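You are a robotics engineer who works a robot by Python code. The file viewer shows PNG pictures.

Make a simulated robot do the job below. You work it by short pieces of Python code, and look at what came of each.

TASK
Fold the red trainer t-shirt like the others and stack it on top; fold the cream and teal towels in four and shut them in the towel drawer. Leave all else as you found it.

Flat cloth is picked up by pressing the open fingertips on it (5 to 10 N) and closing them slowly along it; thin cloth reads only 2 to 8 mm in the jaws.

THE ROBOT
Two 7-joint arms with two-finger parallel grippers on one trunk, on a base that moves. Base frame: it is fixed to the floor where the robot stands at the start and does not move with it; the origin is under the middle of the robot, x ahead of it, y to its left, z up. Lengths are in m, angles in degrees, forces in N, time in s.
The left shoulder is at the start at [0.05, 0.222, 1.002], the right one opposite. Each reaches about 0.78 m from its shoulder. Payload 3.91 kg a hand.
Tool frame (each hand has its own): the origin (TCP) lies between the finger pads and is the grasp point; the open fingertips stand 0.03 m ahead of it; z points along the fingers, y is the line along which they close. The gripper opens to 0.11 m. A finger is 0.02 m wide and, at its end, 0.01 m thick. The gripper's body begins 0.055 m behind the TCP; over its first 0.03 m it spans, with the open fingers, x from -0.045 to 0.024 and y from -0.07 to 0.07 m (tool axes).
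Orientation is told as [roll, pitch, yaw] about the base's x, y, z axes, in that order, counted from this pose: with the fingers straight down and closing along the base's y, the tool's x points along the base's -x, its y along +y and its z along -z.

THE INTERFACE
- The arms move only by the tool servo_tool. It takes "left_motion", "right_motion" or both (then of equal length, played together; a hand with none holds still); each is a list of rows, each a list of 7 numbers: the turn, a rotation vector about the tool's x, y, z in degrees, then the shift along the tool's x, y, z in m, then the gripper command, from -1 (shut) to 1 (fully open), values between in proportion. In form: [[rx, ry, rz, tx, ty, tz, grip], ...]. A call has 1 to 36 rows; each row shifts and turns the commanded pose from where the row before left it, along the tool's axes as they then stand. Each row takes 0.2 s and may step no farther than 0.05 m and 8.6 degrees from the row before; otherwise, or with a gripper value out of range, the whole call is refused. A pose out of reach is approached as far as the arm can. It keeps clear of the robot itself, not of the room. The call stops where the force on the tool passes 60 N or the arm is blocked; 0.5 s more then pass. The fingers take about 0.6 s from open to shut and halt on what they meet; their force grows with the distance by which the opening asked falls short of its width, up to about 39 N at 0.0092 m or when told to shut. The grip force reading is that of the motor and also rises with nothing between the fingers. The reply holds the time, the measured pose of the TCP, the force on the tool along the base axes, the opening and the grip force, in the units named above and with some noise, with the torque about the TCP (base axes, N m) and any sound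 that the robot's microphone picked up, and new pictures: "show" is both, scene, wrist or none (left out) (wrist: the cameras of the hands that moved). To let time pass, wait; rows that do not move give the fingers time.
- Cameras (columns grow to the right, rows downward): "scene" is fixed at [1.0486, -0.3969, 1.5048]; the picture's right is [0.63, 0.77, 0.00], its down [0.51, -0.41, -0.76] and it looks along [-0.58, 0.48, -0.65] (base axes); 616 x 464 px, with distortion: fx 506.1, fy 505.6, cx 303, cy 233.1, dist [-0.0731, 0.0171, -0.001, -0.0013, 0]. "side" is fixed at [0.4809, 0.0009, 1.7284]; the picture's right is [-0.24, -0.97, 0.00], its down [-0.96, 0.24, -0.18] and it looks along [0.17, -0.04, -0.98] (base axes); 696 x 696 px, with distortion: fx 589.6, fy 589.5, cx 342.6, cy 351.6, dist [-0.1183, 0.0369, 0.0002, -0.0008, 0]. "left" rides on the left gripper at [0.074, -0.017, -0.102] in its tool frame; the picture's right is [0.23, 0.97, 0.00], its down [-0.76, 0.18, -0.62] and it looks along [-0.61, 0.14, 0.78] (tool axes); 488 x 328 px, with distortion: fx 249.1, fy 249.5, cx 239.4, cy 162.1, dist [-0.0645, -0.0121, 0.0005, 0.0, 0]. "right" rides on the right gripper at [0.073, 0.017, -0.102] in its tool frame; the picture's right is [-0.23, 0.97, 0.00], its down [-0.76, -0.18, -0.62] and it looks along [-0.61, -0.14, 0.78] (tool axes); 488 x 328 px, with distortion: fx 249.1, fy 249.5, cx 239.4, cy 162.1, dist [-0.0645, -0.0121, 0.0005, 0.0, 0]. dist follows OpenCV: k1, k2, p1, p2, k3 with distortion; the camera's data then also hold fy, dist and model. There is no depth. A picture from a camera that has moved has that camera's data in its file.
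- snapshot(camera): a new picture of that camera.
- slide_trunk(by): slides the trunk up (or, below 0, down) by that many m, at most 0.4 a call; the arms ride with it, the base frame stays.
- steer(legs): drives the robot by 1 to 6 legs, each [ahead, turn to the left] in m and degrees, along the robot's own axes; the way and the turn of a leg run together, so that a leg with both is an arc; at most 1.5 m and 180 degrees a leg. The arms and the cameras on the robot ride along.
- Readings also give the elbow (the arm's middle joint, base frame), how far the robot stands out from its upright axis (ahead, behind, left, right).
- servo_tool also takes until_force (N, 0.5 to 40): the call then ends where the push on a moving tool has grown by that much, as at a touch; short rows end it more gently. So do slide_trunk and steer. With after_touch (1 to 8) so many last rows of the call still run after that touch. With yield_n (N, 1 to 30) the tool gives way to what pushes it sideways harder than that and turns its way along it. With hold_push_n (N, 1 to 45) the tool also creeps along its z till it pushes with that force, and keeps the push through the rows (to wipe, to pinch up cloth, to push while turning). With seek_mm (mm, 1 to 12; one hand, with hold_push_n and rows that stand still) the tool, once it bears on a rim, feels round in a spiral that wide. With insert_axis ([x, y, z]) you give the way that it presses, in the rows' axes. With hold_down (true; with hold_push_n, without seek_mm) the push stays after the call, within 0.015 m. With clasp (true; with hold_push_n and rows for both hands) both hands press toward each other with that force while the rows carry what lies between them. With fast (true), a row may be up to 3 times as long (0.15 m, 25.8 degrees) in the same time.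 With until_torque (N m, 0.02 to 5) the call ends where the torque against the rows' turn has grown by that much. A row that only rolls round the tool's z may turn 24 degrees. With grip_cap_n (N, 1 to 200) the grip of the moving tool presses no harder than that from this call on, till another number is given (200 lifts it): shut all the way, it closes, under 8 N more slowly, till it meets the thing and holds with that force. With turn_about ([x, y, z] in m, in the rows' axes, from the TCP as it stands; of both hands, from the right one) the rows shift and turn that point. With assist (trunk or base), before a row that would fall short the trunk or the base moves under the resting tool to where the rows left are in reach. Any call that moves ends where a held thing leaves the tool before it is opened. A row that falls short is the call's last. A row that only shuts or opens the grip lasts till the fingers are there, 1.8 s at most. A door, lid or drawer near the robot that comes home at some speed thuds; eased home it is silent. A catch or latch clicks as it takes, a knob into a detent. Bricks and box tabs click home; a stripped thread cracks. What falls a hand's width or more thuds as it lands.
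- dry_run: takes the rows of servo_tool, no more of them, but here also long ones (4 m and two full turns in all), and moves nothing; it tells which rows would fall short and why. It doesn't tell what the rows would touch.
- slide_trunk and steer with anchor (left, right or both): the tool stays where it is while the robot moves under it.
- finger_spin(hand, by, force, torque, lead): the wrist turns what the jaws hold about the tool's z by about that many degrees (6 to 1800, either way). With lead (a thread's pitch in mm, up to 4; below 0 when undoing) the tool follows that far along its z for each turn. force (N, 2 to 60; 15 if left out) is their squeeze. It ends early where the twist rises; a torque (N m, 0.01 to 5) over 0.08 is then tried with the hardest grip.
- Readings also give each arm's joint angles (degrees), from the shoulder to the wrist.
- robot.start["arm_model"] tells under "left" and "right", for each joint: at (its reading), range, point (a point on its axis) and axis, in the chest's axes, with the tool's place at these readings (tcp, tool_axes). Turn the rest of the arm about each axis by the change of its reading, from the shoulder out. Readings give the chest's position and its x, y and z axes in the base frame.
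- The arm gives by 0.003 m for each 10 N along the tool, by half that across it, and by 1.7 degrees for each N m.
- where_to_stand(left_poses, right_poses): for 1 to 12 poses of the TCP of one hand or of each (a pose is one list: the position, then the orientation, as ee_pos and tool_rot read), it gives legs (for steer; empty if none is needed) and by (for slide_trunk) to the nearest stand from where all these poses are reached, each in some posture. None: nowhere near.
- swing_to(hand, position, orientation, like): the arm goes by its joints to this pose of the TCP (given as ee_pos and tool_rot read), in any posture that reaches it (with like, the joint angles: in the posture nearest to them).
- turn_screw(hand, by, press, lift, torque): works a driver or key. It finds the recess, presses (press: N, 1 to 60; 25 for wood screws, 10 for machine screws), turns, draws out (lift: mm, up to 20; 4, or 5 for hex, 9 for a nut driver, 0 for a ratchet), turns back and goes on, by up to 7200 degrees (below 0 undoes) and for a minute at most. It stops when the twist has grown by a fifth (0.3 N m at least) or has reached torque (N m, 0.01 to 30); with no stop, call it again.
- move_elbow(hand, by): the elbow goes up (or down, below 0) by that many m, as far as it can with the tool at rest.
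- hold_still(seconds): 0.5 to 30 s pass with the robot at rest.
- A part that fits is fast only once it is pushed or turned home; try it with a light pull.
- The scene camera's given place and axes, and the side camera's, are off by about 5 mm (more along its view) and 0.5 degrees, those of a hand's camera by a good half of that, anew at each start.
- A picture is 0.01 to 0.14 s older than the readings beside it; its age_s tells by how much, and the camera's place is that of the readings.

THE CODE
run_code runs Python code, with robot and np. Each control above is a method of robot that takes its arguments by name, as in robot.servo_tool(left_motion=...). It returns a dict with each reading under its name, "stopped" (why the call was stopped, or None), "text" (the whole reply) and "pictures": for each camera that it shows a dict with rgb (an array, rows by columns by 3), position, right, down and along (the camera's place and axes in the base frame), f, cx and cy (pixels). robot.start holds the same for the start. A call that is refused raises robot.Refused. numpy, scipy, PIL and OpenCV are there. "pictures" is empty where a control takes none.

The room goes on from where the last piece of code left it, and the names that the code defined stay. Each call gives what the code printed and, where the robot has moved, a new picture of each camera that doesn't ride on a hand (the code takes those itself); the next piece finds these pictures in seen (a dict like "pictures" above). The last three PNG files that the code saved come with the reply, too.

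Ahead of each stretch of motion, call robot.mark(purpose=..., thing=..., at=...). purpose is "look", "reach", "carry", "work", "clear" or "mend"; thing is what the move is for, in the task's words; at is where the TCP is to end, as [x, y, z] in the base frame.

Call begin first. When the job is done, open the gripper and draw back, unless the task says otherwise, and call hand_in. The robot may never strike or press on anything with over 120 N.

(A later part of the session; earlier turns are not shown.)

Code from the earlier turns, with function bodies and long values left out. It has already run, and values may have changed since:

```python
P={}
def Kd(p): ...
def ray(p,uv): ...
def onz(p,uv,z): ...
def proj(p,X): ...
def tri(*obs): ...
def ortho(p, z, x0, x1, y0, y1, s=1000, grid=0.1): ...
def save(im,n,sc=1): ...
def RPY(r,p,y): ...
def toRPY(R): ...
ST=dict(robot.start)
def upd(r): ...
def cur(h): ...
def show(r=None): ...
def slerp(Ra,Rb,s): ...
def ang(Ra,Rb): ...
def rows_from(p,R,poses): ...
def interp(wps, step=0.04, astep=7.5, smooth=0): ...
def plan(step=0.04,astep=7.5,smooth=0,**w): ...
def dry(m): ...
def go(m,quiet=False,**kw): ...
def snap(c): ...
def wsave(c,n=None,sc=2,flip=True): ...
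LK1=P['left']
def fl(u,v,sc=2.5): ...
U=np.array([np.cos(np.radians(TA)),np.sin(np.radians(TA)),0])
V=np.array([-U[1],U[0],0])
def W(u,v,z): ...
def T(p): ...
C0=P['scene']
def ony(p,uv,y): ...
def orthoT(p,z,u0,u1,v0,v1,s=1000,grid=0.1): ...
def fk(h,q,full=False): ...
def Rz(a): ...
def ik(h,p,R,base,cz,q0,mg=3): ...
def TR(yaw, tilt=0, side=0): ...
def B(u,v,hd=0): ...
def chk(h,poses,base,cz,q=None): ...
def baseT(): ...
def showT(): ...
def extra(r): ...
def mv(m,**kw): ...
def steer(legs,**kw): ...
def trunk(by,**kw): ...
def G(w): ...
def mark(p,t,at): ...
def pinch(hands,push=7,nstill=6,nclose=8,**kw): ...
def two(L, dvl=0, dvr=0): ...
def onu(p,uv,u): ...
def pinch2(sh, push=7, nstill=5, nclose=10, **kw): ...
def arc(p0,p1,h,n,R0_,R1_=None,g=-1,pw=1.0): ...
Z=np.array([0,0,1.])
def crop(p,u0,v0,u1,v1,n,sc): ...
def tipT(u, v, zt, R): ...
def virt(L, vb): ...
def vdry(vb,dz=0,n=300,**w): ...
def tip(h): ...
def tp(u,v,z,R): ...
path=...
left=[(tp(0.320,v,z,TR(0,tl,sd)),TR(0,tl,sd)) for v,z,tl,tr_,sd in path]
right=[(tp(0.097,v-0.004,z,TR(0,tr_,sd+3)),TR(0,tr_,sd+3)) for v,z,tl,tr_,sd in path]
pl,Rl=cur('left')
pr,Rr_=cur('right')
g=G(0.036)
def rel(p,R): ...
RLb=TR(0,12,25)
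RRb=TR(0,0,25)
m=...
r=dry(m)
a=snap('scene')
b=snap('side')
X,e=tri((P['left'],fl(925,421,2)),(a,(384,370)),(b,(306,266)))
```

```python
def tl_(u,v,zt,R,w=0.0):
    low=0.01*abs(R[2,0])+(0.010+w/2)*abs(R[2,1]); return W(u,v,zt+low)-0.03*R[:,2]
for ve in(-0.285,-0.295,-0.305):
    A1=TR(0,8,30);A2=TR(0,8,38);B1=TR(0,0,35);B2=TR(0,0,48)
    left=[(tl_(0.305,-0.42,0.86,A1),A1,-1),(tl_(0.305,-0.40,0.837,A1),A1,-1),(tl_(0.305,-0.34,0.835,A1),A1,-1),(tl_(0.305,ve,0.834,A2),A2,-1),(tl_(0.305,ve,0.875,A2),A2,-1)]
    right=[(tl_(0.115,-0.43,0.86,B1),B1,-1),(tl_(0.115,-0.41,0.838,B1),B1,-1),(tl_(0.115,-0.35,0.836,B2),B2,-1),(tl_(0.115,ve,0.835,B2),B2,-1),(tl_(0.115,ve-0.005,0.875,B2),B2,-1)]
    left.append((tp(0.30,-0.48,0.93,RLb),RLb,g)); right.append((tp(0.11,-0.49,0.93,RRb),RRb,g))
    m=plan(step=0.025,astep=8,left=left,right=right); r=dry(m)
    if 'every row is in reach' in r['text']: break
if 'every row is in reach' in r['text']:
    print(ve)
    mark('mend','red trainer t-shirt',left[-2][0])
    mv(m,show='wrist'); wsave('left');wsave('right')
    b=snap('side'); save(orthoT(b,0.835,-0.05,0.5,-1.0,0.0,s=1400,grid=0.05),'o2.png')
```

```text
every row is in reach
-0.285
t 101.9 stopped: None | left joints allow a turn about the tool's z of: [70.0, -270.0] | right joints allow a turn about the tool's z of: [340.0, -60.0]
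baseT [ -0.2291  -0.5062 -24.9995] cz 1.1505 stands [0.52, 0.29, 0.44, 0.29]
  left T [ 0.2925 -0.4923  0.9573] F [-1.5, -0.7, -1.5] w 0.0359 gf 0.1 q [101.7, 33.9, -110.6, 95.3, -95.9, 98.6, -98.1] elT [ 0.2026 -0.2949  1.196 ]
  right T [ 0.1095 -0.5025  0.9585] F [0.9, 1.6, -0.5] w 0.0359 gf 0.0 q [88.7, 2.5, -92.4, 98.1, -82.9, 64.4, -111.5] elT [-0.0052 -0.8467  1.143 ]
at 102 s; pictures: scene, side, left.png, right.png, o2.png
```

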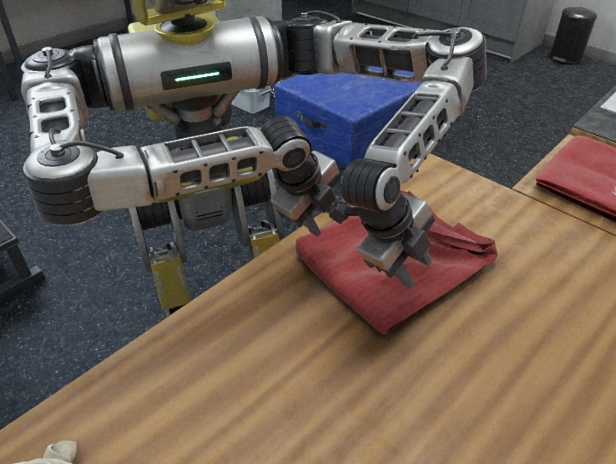

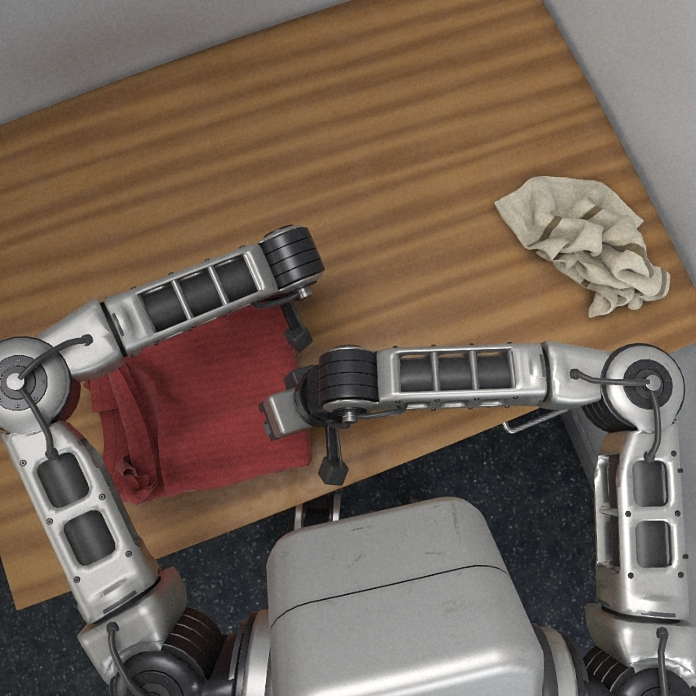

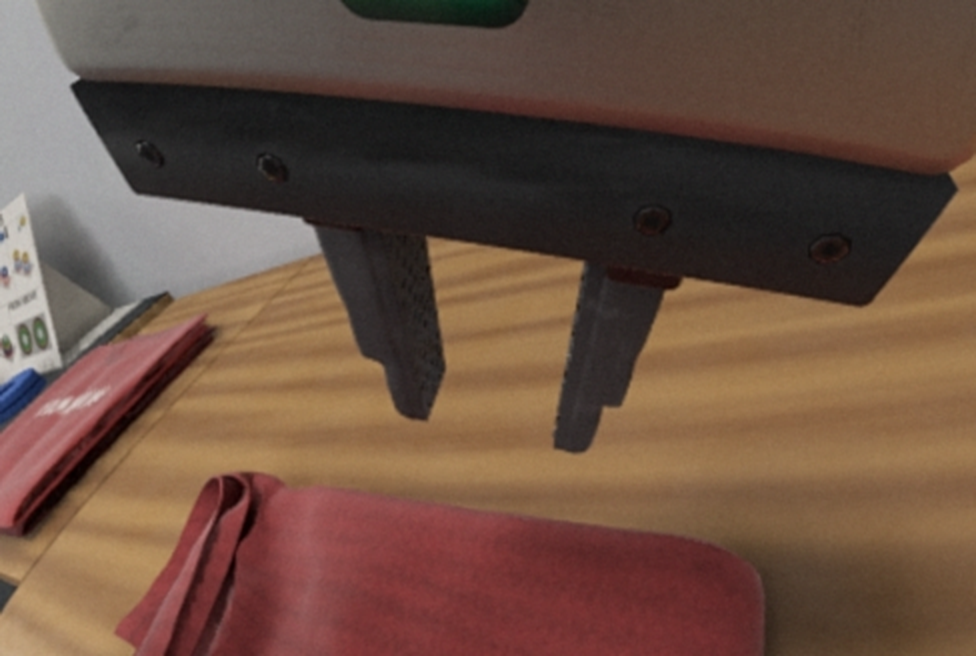

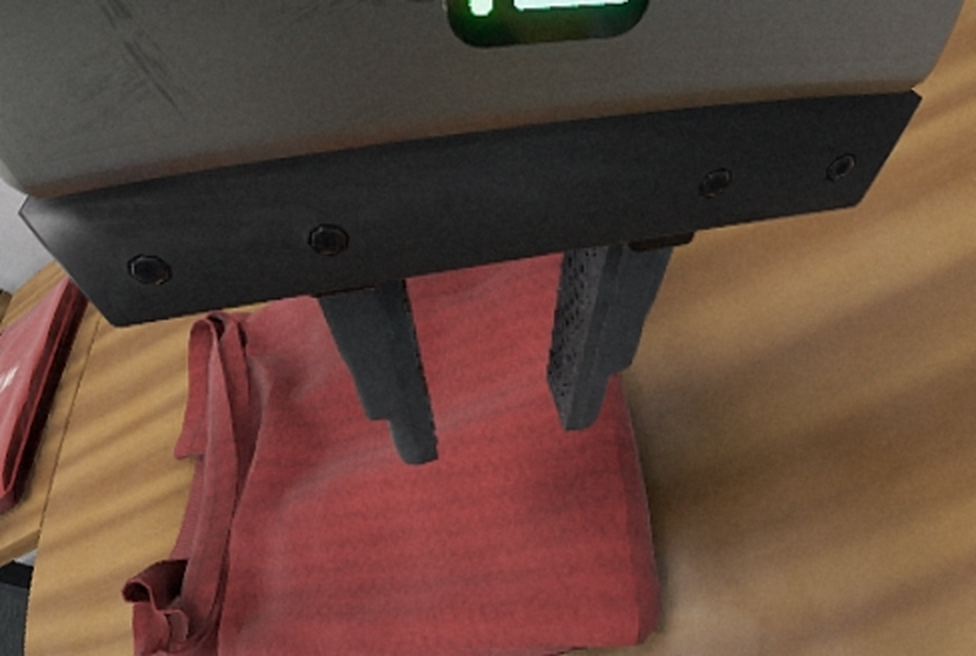

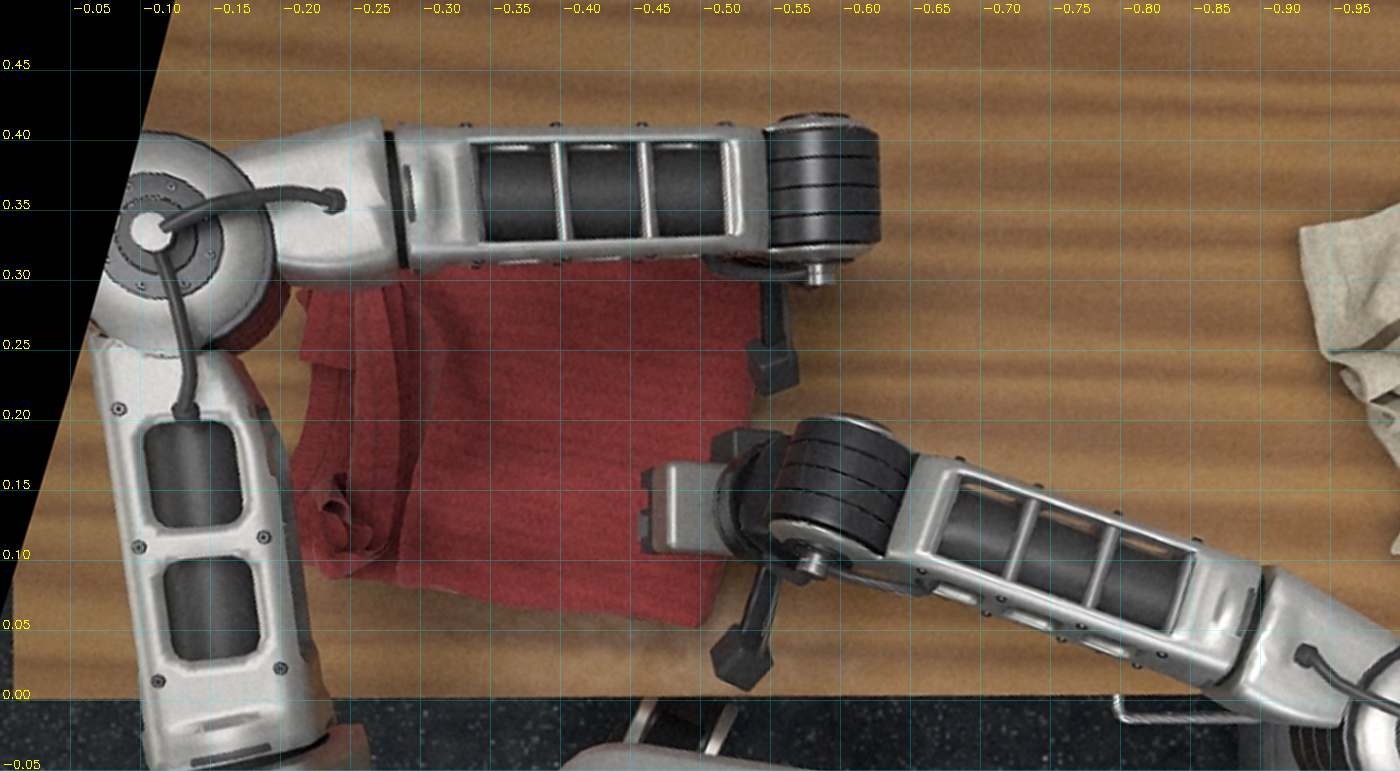

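```python
a=snap('scene');b=snap('side')
crop(b,70,330,220,520,'z1.png',5); crop(a,280,190,510,345,'z2.png',5)
save(orthoT(a,0.838,-0.05,0.45,-0.7,-0.1,s=1800,grid=0.05),'o2.png')
X,e=tri((P['left'],fl(222,478,2)),(a,(495,252)),(P['right'],fl(215,315,2)));print('far corner top',T(X),e)
X,e=tri((P['right'],fl(640,645,2)),(b,(312,466)));print('near fold corner',T(X),e)
X,e=tri((P['left'],fl(752,568,2)),(a,(384,329)));print('far fold corner',T(X),e)
```

```text
far corner top [ 0.3392 -0.2501  0.8525] [0.0076, 0.005, 0.0029]
near fold corner [ 0.0439 -0.5063  0.9174] [0.0039, 0.0039]
far fold corner [ 0.2948 -0.5435  0.8418] [0.0002, 0.0002]
at 102 s; pictures: z1.png, z2.png, o2.png
```

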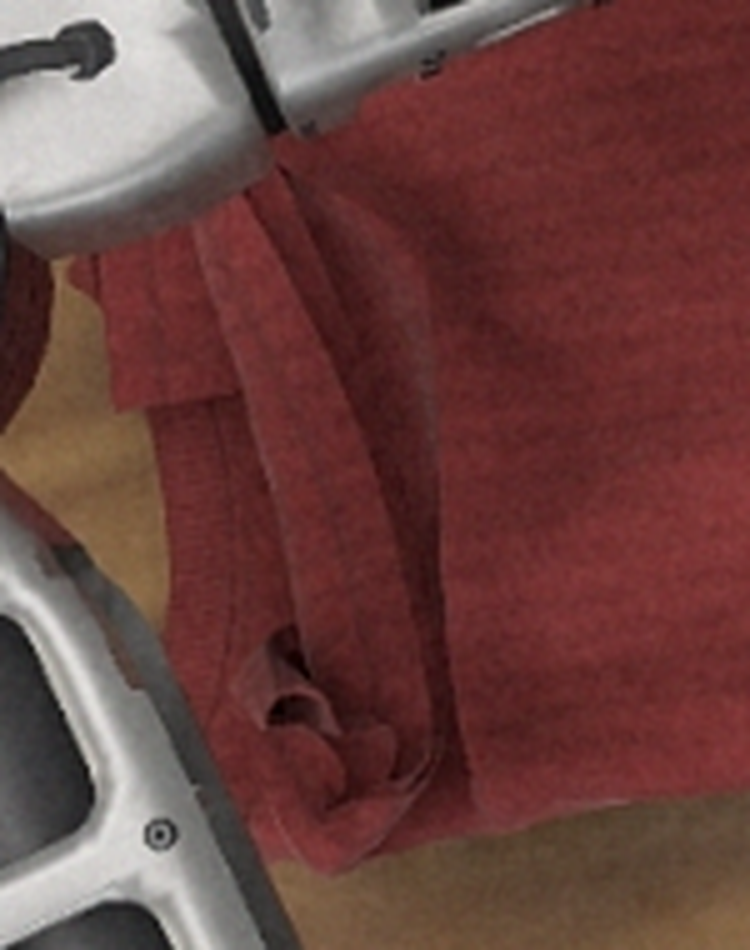

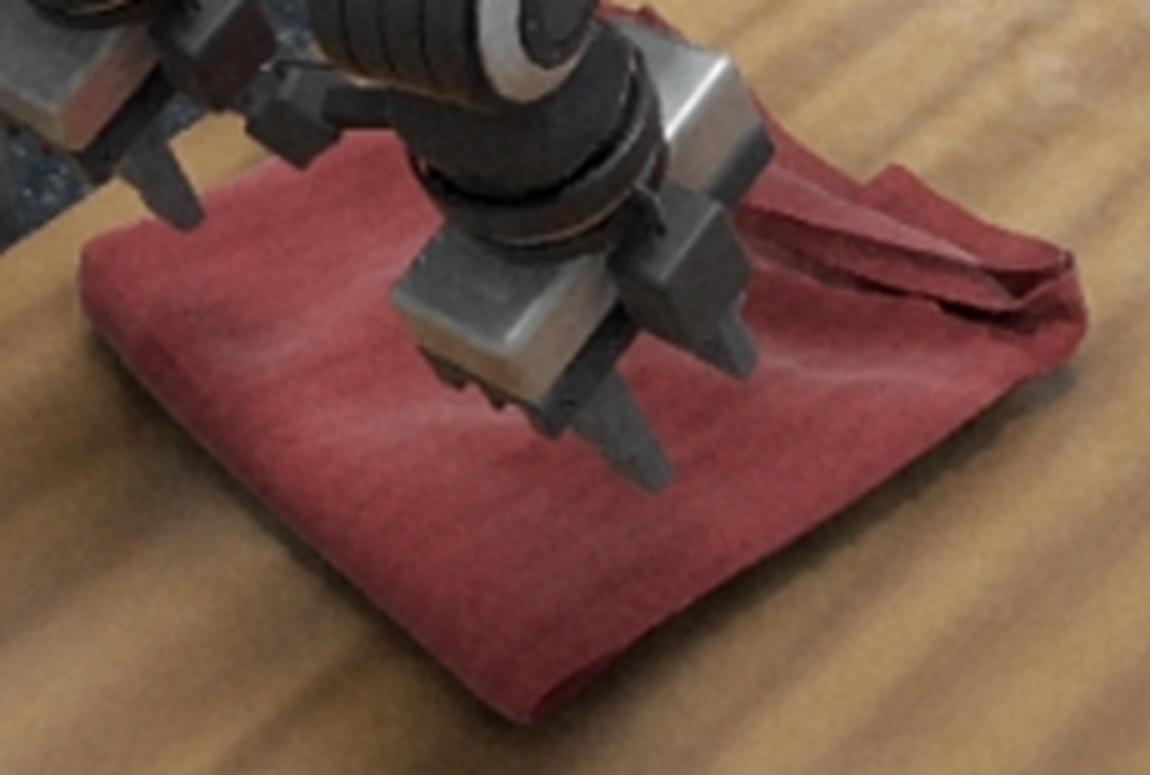

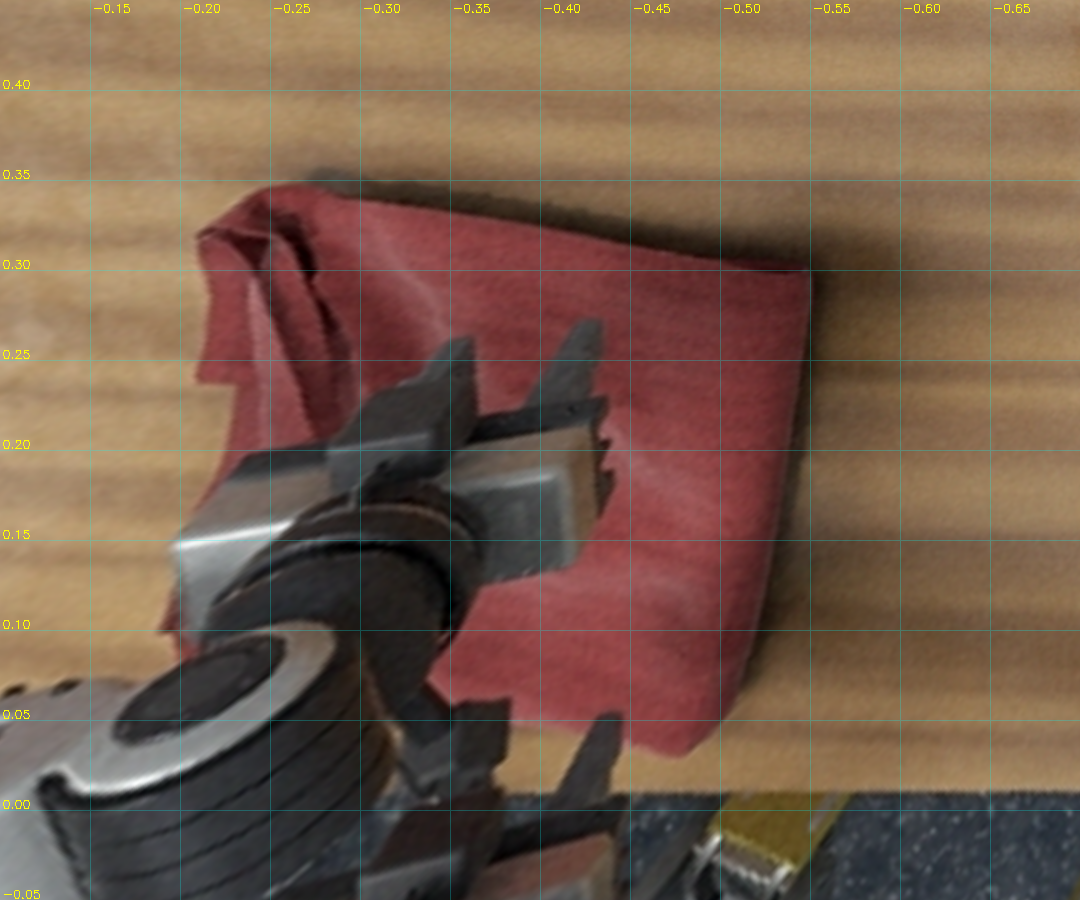

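```python
Bh=TR(0,0,35); Ar=TR(82)
left=[(tp(0.19,-0.33,0.90,Ar),Ar,1),(tp(0.188,-0.325,0.875,Ar),Ar,1)]
right=[(tl_(0.165,-0.455,0.88,Bh),Bh,-1),(tl_(0.165,-0.45,0.85,Bh),Bh,-1)]
m=plan(step=0.04,astep=8,left=left,right=right); r=dry(m)
if 'every row is in reach' in r['text']:
    mark('mend','red trainer t-shirt',right[-1][0])
    mv(m)
    mv(dict(right_motion=[[0,0,0,0,0,0,-1]]*8),hold_push_n=7,hold_down=True)
    snap('left'); wsave('left')
```

```text
every row is in reach
t 104.9 stopped: None | left joints allow a turn about the tool's z of: [140.0, -200.0] | right joints allow a turn about the tool's z of: [350.0, -40.0]
baseT [ -0.229   -0.5062 -24.9995] cz 1.1506 stands [0.44, 0.29, 0.58, 0.29]
  left T [ 0.1894 -0.3243  0.9046] F [-1.4, -1.3, -0.4] w 0.11 gf 0.0 q [96.3, 87.4, -109.2, 129.6, -98.1, 80.1, -30.2] elT [ 0.065  -0.0694  1.148 ]
  right T [ 0.1652 -0.4674  0.8803] F [-0.8, 1.2, 0.1] w 0.0 gf 30.5 q [74.5, -4.6, -93.8, 77.2, -83.1, 55.8, -130.0] elT [-0.0024 -0.8077  1.07  ]
t 106.8 stopped: None | right joints allow a turn about the tool's z of: [340.0, -40.0]
baseT [ -0.2291  -0.5062 -24.9995] cz 1.1506 stands [0.43, 0.29, 0.58, 0.29]
  left T [ 0.1895 -0.3244  0.9046] F [-1.2, -1.3, -0.5] w 0.11 gf 0.0 q [96.3, 87.3, -109.2, 129.6, -98.1, 80.1, -30.2] elT [ 0.065  -0.0694  1.148 ]
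  right T [ 0.1653 -0.4554  0.8616] F [-0.7, 0.1, 1.3] w 0.0 gf 30.6 q [72.5, -6.9, -95.2, 74.2, -84.2, 54.3, -130.6] elT [-0.0019 -0.7947  1.061 ]
at 107 s; pictures: scene, side, left.png
```

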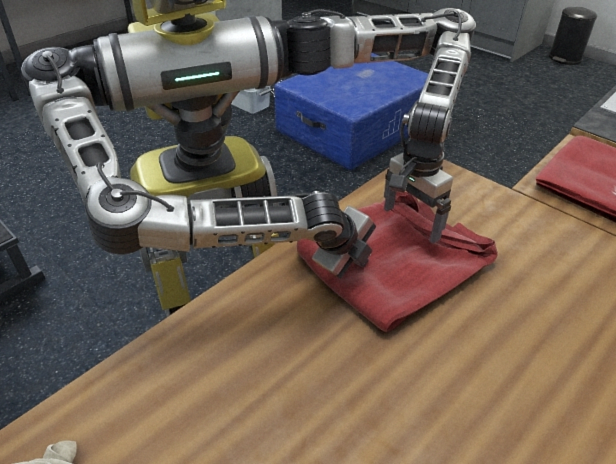

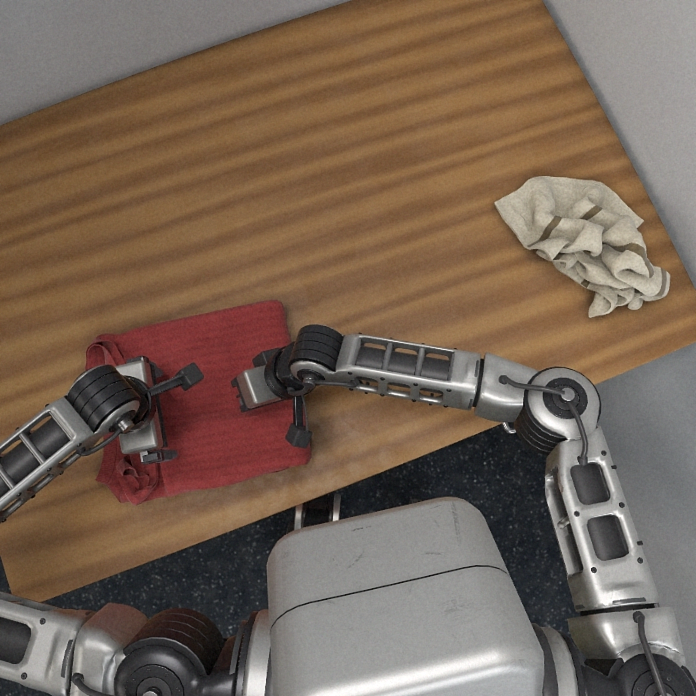

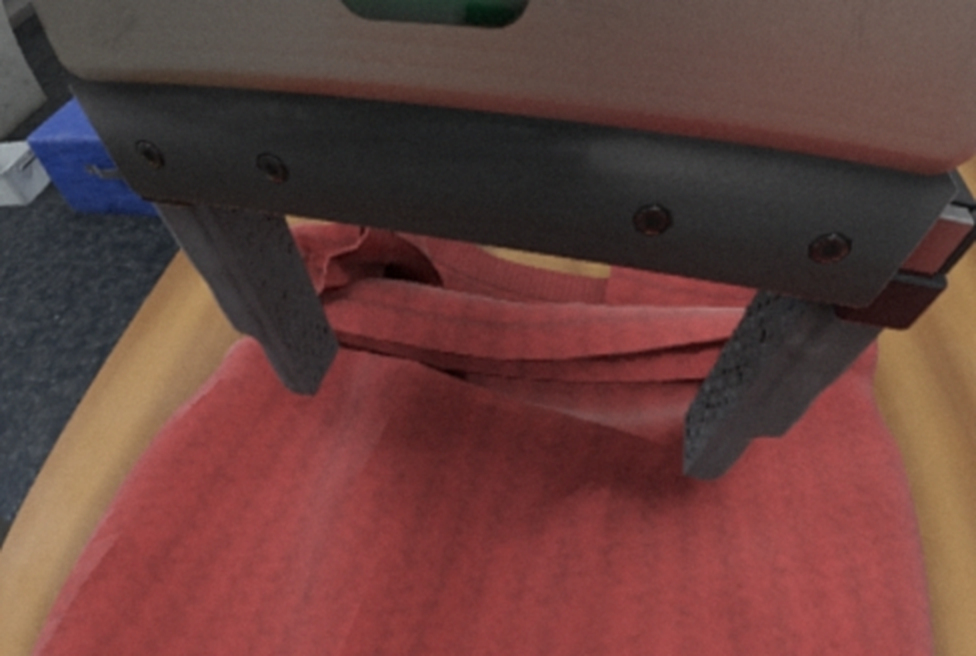

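```python
mv(dict(right_motion=[[0,0,0,0,0,0,-1]]*4),hold_push_n=7,hold_down=True)
left=[(tp(0.19,-0.312,0.837,Ar),Ar,1),(tp(0.197,-0.26,0.835,Ar),Ar,1),(tp(0.207,-0.19,0.833,Ar),Ar,1),(tp(0.21,-0.175,0.875,Ar),Ar,1),(tp(0.21,-0.25,0.95,Ar),Ar,1)]
m=plan(step=0.018,astep=8,left=left); r=dry(m)
if 'every row is in reach' in r['text'] and ST['right_force'][2]>3:
    mark('mend','red trainer t-shirt',left[2][0])
    mv(m,show='wrist'); wsave('left')
    a=snap('scene');crop(a,280,170,520,345,'z2.png',5)
```

```text
t 108.0 stopped: None | right joints allow a turn about the tool's z of: [340.0, -40.0]
baseT [ -0.2291  -0.5062 -24.9995] cz 1.1506 stands [0.43, 0.29, 0.58, 0.29]
  left T [ 0.1894 -0.3245  0.9046] F [-1.3, -1.3, -0.5] w 0.11 gf 0.0 q [96.3, 87.3, -109.2, 129.6, -98.1, 80.1, -30.2] elT [ 0.065  -0.0694  1.148 ]
  right T [ 0.1652 -0.4516  0.858 ] F [-0.1, -0.6, 3.8] w 0.0 gf 30.4 q [72.0, -7.7, -95.4, 73.4, -84.5, 54.0, -130.8] elT [-0.0024 -0.7906  1.058 ]
every row is in reach
t 112.6 stopped: None | left joints allow a turn about the tool's z of: [120.0, -220.0]
baseT [ -0.2291  -0.5062 -24.9995] cz 1.1501 stands [0.43, 0.29, 0.58, 0.29]
  left T [ 0.2093 -0.2498  0.9792] F [-3.0, 1.5, -0.1] w 0.11 gf 0.0 q [101.3, 99.7, -96.0, 124.0, -88.4, 94.9, -48.7] elT [ 0.0088 -0.0434  1.142 ]
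  right T [ 0.1651 -0.4494  0.857 ] F [-0.2, -1.2, 7.2] w 0.0 gf 30.1 q [71.8, -8.0, -95.4, 73.1, -84.5, 53.8, -130.8] elT [-0.0021 -0.7886  1.057 ]
at 113 s; pictures: scene, side, left.png, z2.png
```

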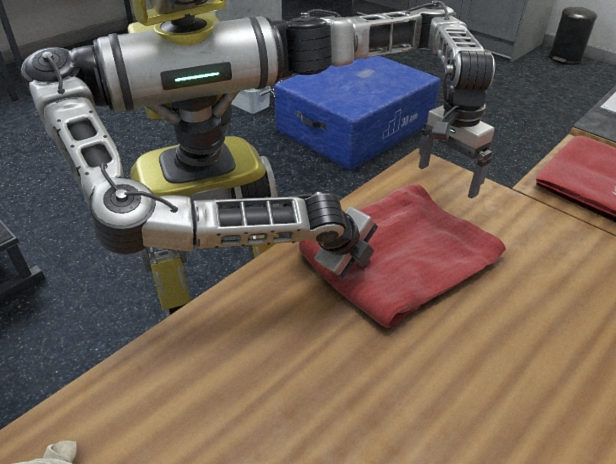

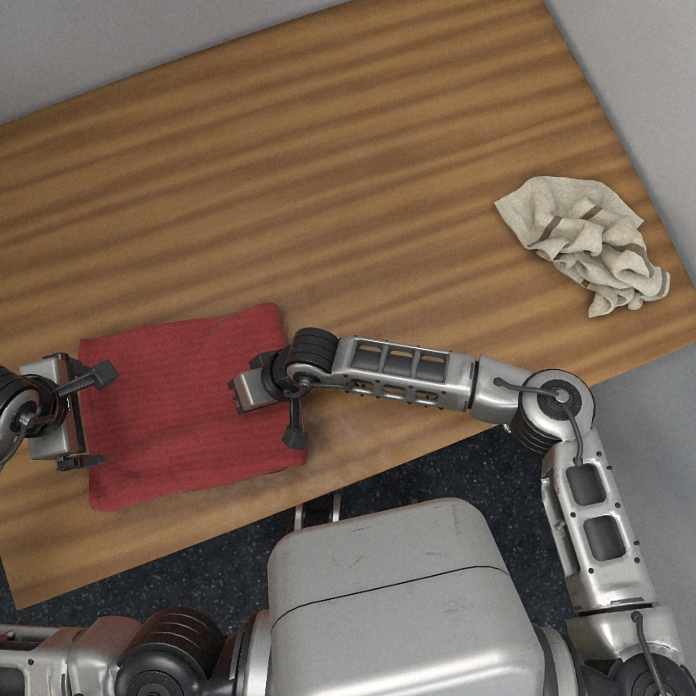

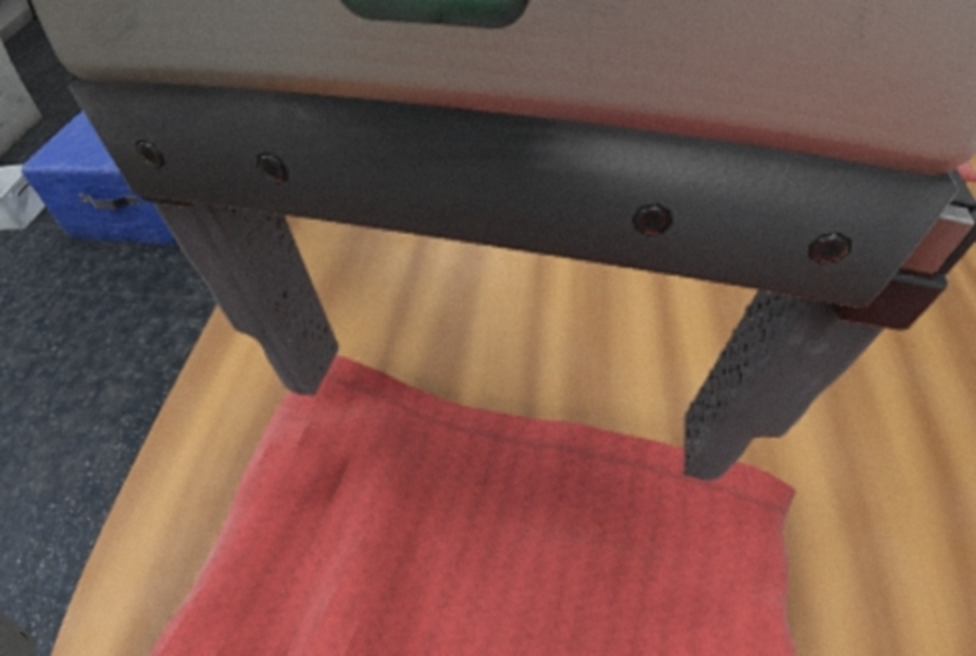

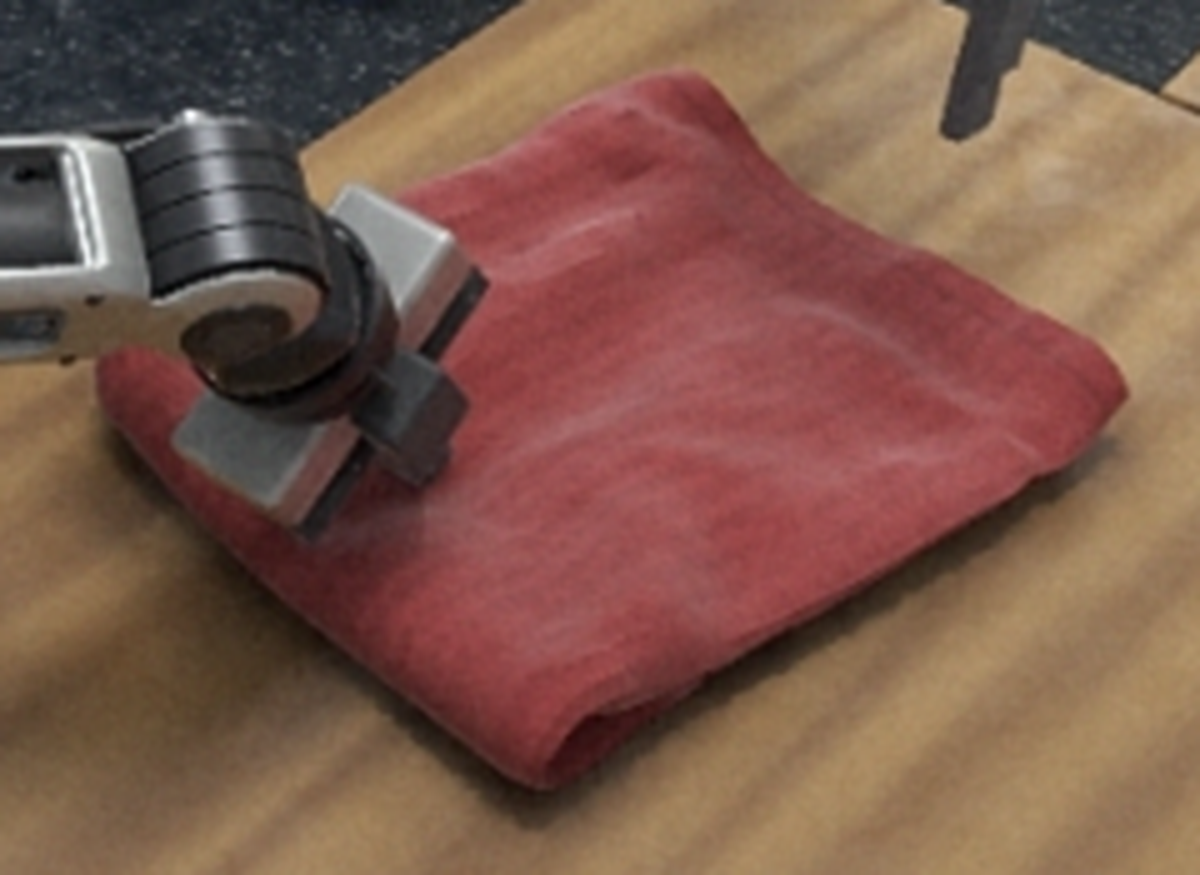

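```python
b=snap('side'); save(orthoT(b,0.836,-0.05,0.45,-0.7,-0.1,s=1800,grid=0.05),'o1.png')
save(orthoT(LK1,0.855,0.2,0.85,-0.1,0.5,s=1500,grid=0.05),'o2.png')
for n,uv in dict(a=(560,817),b=(298,660),c=(500,517),d=(703,590),nkL=(545,531),nkR=(660,568)).items(): print('stack',n,T(onz(LK1,fl(*uv),0.855)))
print('side table',T(onz(LK1,fl(223,684),0.82)),T(onz(LK1,fl(548,482),0.82)),T(onz(LK1,fl(772,559),0.82)))
print('dark table',T(onz(LK1,fl(215,660),0.84)),T(onz(LK1,fl(548,465),0.84)))
```

```text
stack a [0.2932 0.0386 0.855 ]
stack b [0.2919 0.3037 0.855 ]
stack c [0.5984 0.3211 0.855 ]
stack d [0.6076 0.0496 0.855 ]
stack nkL [0.6054 0.2574 0.855 ]
stack nkR [0.6185 0.1069 0.855 ]
side table [0.2563 0.364  0.82  ] [0.7825 0.3668 0.82  ] [0.7822 0.008  0.82  ]
dark table [0.2583 0.3743 0.84  ] [0.7983 0.3789 0.84  ]
at 113 s; pictures: o1.png, o2.png
```

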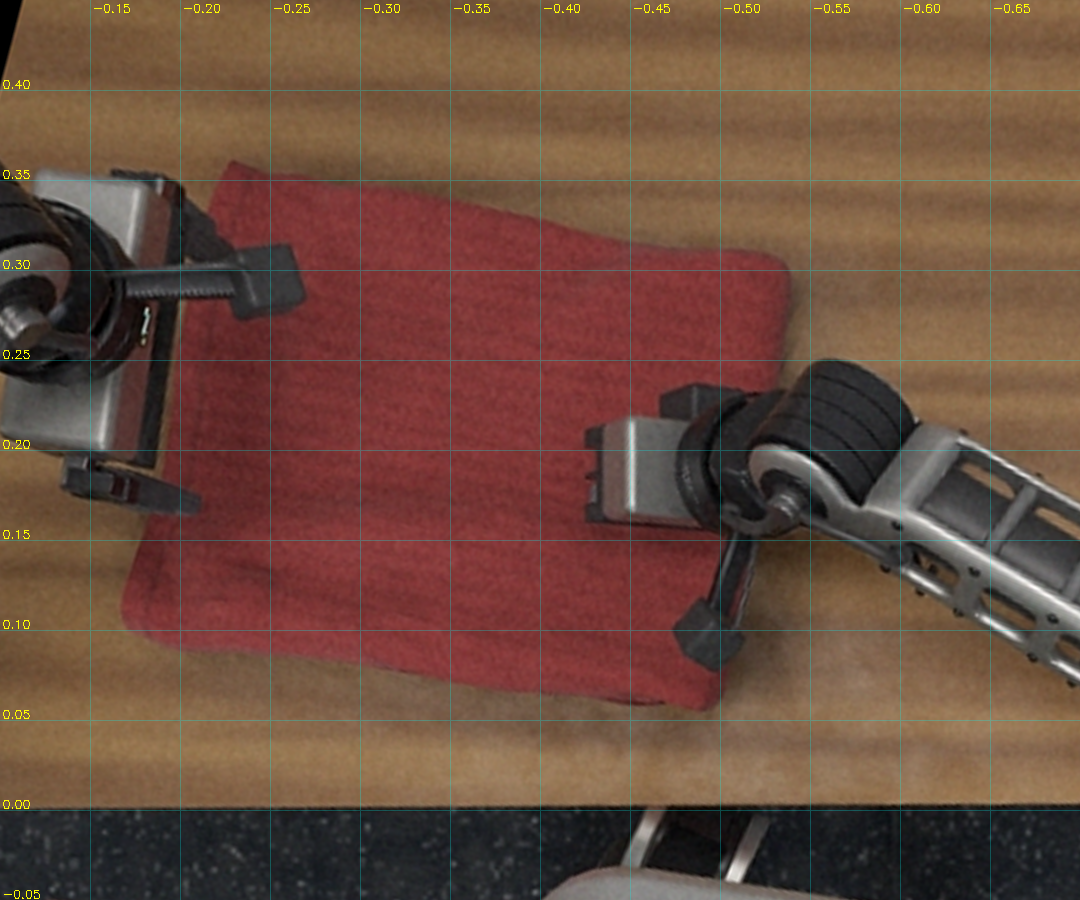

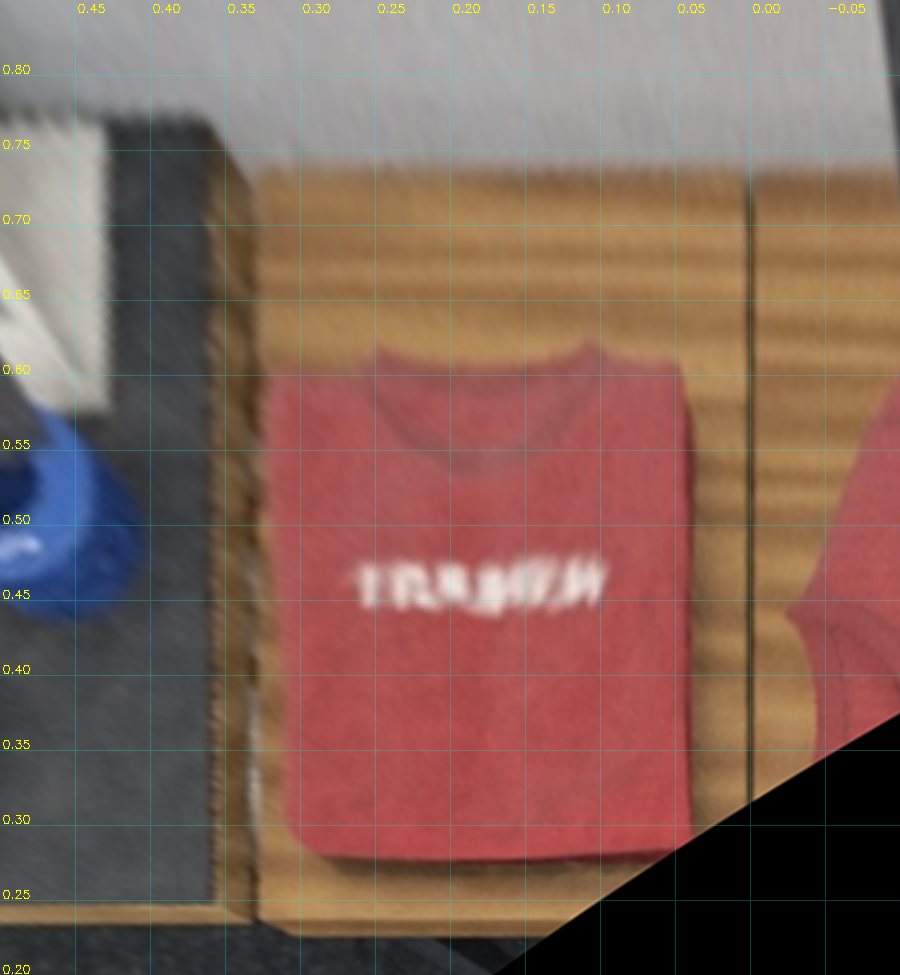

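```python
print('box floor',[T(onz(C0,uv,0)) for uv in[(351,168),(433,124),(277,128)]],'top',[T(onz(C0,uv,0.3)) for uv in[(354,122),(440,78),(363,50),(284,85)]])
print('tub',T(onz(C0,(252,113),0)),'bench',T(onz(C0,(44,278),0)),T(onz(C0,(0,300),0)),'bin',T(onz(C0,(565,63),0)),'cab',T(onz(C0,(512,60),0)),T(onz(C0,(355,12),0)))
al=-9.5
ax=np.array([np.sin(np.radians(-al)),np.cos(np.radians(al))])  # (u,v) direction from fold to collar
print(ax)
def TY(yaw,tilt=0,side=0,fr=0):
    # frame turned by fr about z; in it: yaw, tilt toward its +u, side toward its +v
    return Rz(fr)@TR(yaw,tilt,side)
RLp=TY(0,-5,0,al); RRp=TY(-180,12,0,al)
pL=np.array([0.281,-0.5345])+0.022*ax; pR=np.array([0.081,-0.501])+0.022*ax
print(pL,pR)
g=G(0.05)
left=[(tp(0.25,-0.40,0.94,TR(35)),TR(35),g),(tp(*pL,0.90,RLp),RLp,g),(tp(*pL,0.865,RLp),RLp,g)]
Rm=TR(-70,8,15)
right=[(tp(0.11,-0.53,0.93,Rm),Rm,g),(tp(*pR,0.90,RRp),RRp,g),(tp(*pR,0.865,RRp),RRp,g)]
right=[(cur('right')[0]+[0,0,0.035]-0.015*V,cur('right')[1],-1)]+right; left=[(cur('left')[0]-0.02*V,TR(76),0.8)]+left
m=plan(step=0.04,astep=8.4,left=left,right=right); print(len(m['left_motion'])); r=dry(m)
```

```text
box floor [array([-0.8225,  0.8054, -0.    ]), array([-0.7697,  1.5309,  0.    ]), array([-1.4193,  0.8329,  0.    ])] top [array([-0.7953,  0.7673,  0.3   ]), array([-0.7719,  1.5204,  0.3   ]), array([-1.3547,  1.5446,  0.3   ]), array([-1.3443,  0.8279,  0.3   ])]
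tub [-1.6712  0.8577  0.    ] bench [-1.2252 -0.7143  0.    ] [-1.2368 -0.8978  0.    ] bin [-0.561   3.1126  0.    ] cab [-0.8846  2.8556  0.    ] [-2.4886  2.8915  0.    ]
[0.165  0.9863]
[ 0.2846 -0.5128] [ 0.0846 -0.4793]
25
every row is in reach
at 113 s; pictures: scene, side
```

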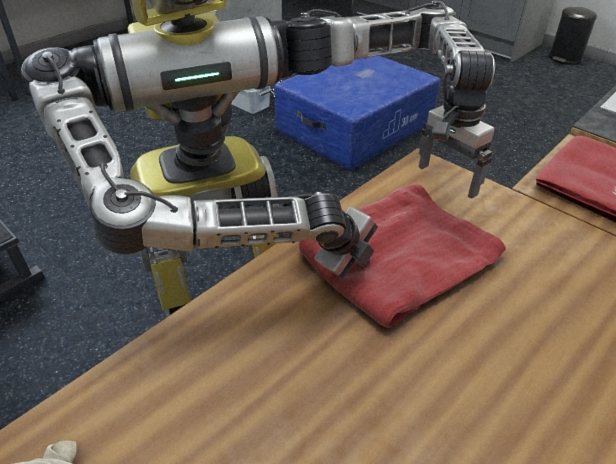

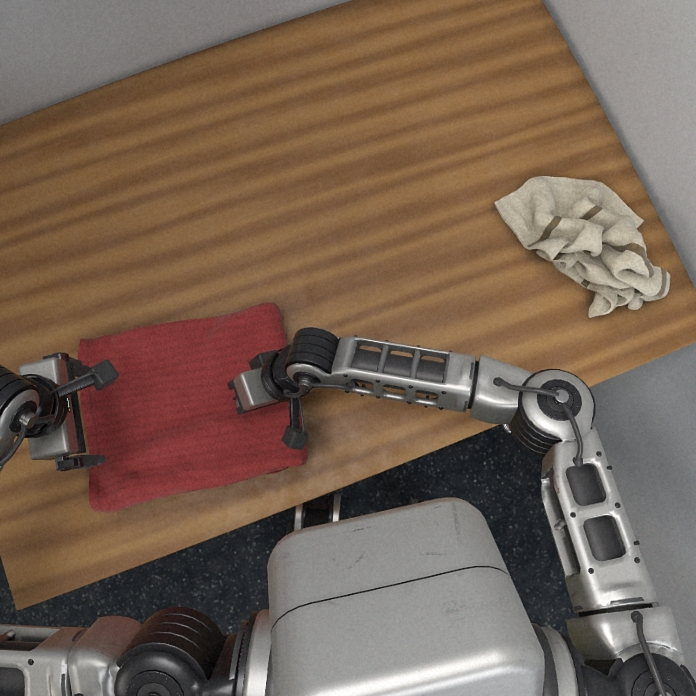

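```python
mark('reach','red trainer t-shirt',left[-1][0])
mv(m,show='wrist'); wsave('left');wsave('right')
save(np.hstack([orthoT(P['left'],0.836,0.0,0.4,-0.62,-0.38,s=2000,grid=0.02),orthoT(P['right'],0.836,0.0,0.4,-0.62,-0.38,s=2000,grid=0.02)]),'o1.png')
```

```text
t 118.7 stopped: None | left joints allow a turn about the tool's z of: [50.0, -290.0] | right joints allow a turn about the tool's z of: [90.0, -270.0]
baseT [ -0.2291  -0.5062 -24.9995] cz 1.1491 stands [0.54, 0.29, 0.48, 0.29]
  left T [ 0.2886 -0.5121  0.8944] F [-1.8, -0.7, 0.5] w 0.05 gf 0.0 q [89.4, 42.5, -101.4, 89.5, -85.9, 80.7, -118.1] elT [ 0.1996 -0.2532  1.143 ]
  right T [ 0.0787 -0.4776  0.8907] F [0.0, 0.7, 0.6] w 0.05 gf 0.1 q [86.6, -15.8, -101.5, 97.9, -106.5, 81.9, 100.9] elT [ 0.0182 -0.7548  1.128 ]
at 119 s; pictures: scene, side, left.png, right.png, o1.png
```

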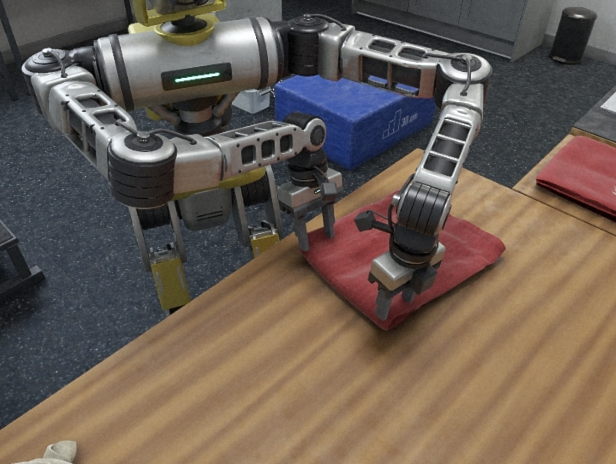

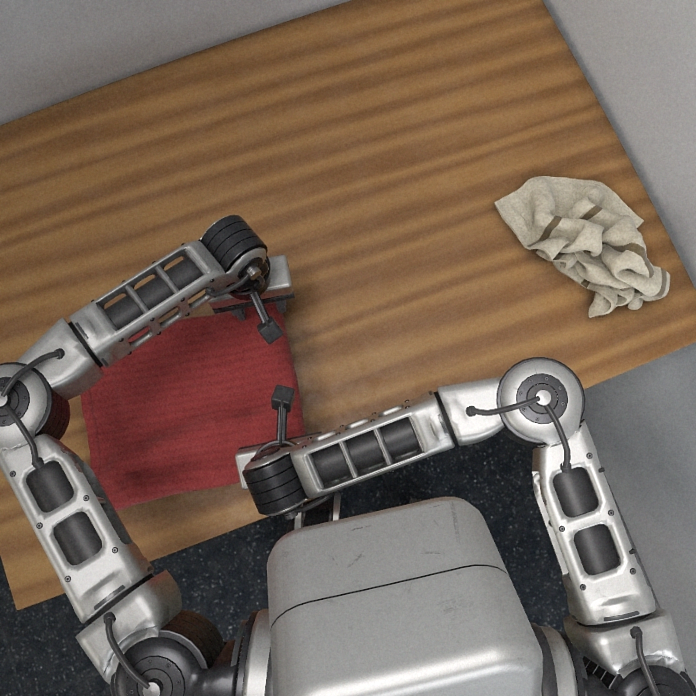

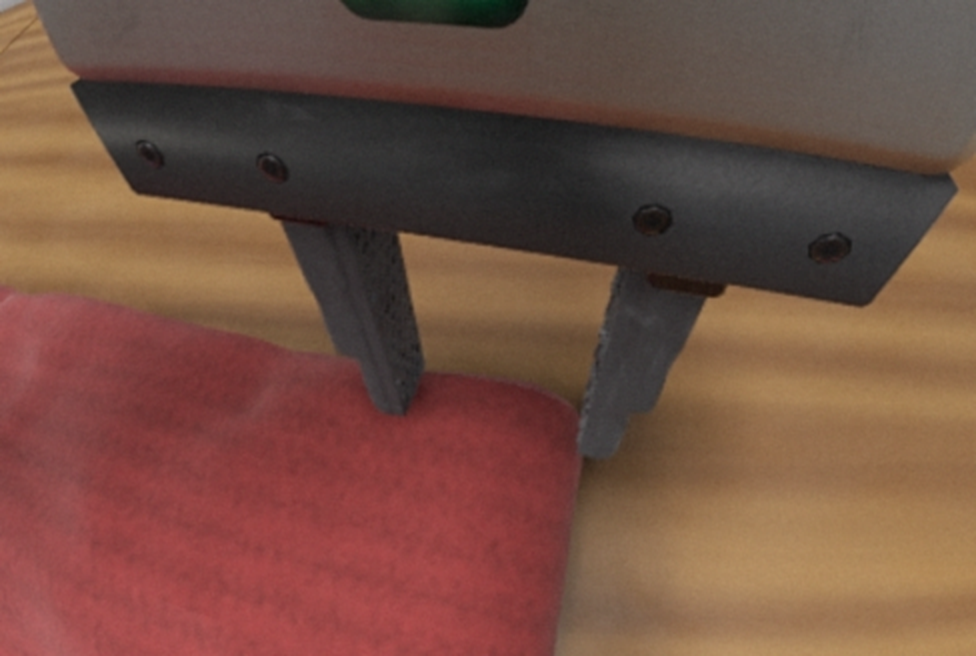

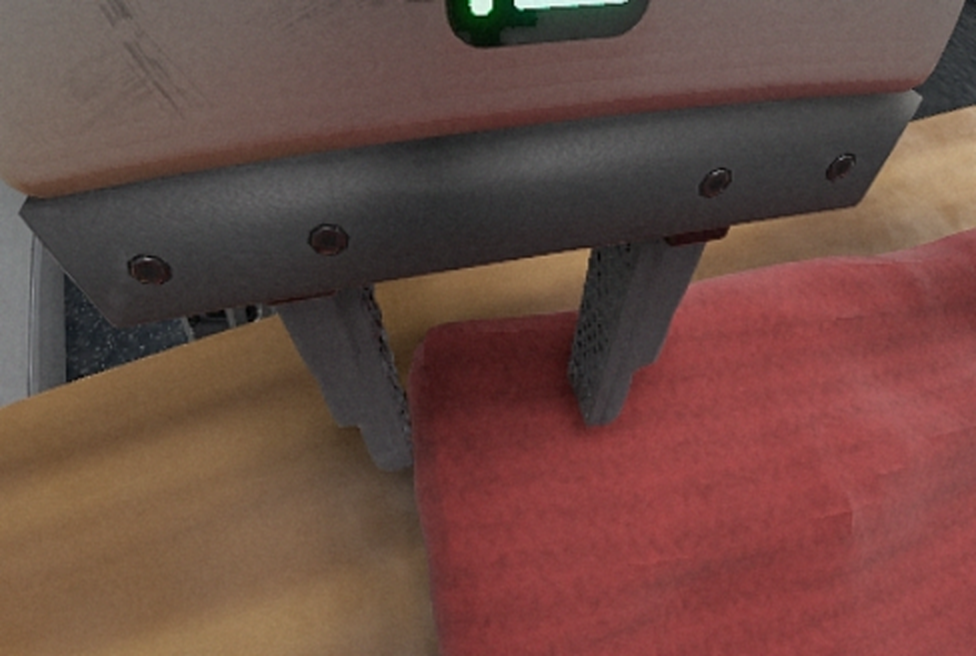

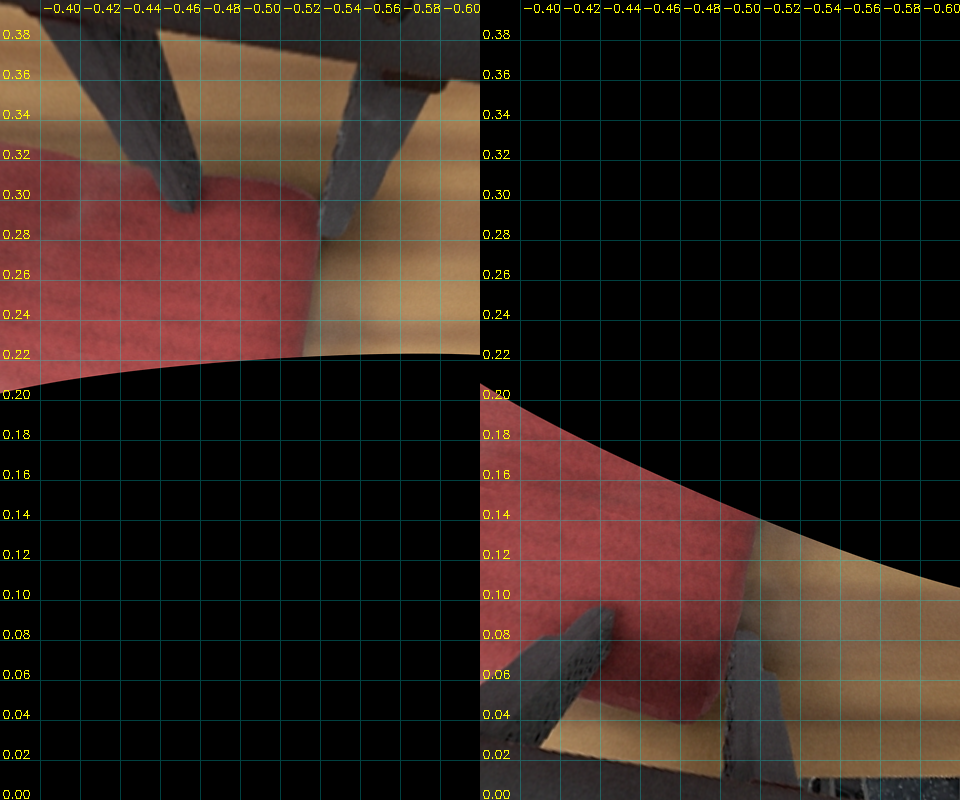

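```python
RLq=TY(0,-5,5,al); RRq=TY(-180,12,5,al); AX=ax[0]*U+ax[1]*V
mv(plan(step=0.012,left=[(tp(0.283,-0.518,0.834,RLq),RLq)],right=[(tp(0.079,-0.484,0.835,RRq),RRq)]))
mark('work','red trainer t-shirt',tp(0.285,-0.50,0.828,RLq))
pinch2({'left':0.016*AX,'right':0.016*AX},push=8,nstill=7,nclose=12,show='wrist'); wsave('left');wsave('right')
```

```text
t 119.8 stopped: None | left joints allow a turn about the tool's z of: [50.0, -280.0] | right joints allow a turn about the tool's z of: [100.0, -280.0]
baseT [ -0.2291  -0.5062 -24.9995] cz 1.1492 stands [0.54, 0.29, 0.46, 0.29]
  left T [ 0.2848 -0.5207  0.8644] F [-1.6, -0.4, -1.1] w 0.05 gf 0.0 q [87.0, 37.6, -103.8, 86.4, -89.1, 80.8, -115.3] elT [ 0.2037 -0.2779  1.132 ]
  right T [ 0.0719 -0.4852  0.8648] F [0.5, 1.8, 1.1] w 0.0502 gf 0.6 q [83.5, -11.8, -104.8, 102.2, -112.6, 76.2, 103.7] elT [ 0.0136 -0.7754  1.112 ]
t 124.3 stopped: None | left joints allow a turn about the tool's z of: [50.0, -290.0] | right joints allow a turn about the tool's z of: [100.0, -280.0]
baseT [ -0.2291  -0.5062 -24.9995] cz 1.1492 stands [0.54, 0.29, 0.47, 0.29]
  left T [ 0.286  -0.5064  0.8561] F [-0.7, -3.0, 8.7] w 0.0087 gf 34.3 q [86.1, 39.8, -104.1, 87.3, -90.1, 79.9, -116.6] elT [ 0.202  -0.2666  1.128 ]
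  right T [ 0.0772 -0.4705  0.8585] F [0.5, -2.2, 9.1] w 0.0084 gf 36.9 q [82.1, -14.7, -105.2, 98.3, -113.3, 75.9, 103.5] elT [ 0.0145 -0.7594  1.105 ]
at 125 s; pictures: scene, side, left.png, right.png
```

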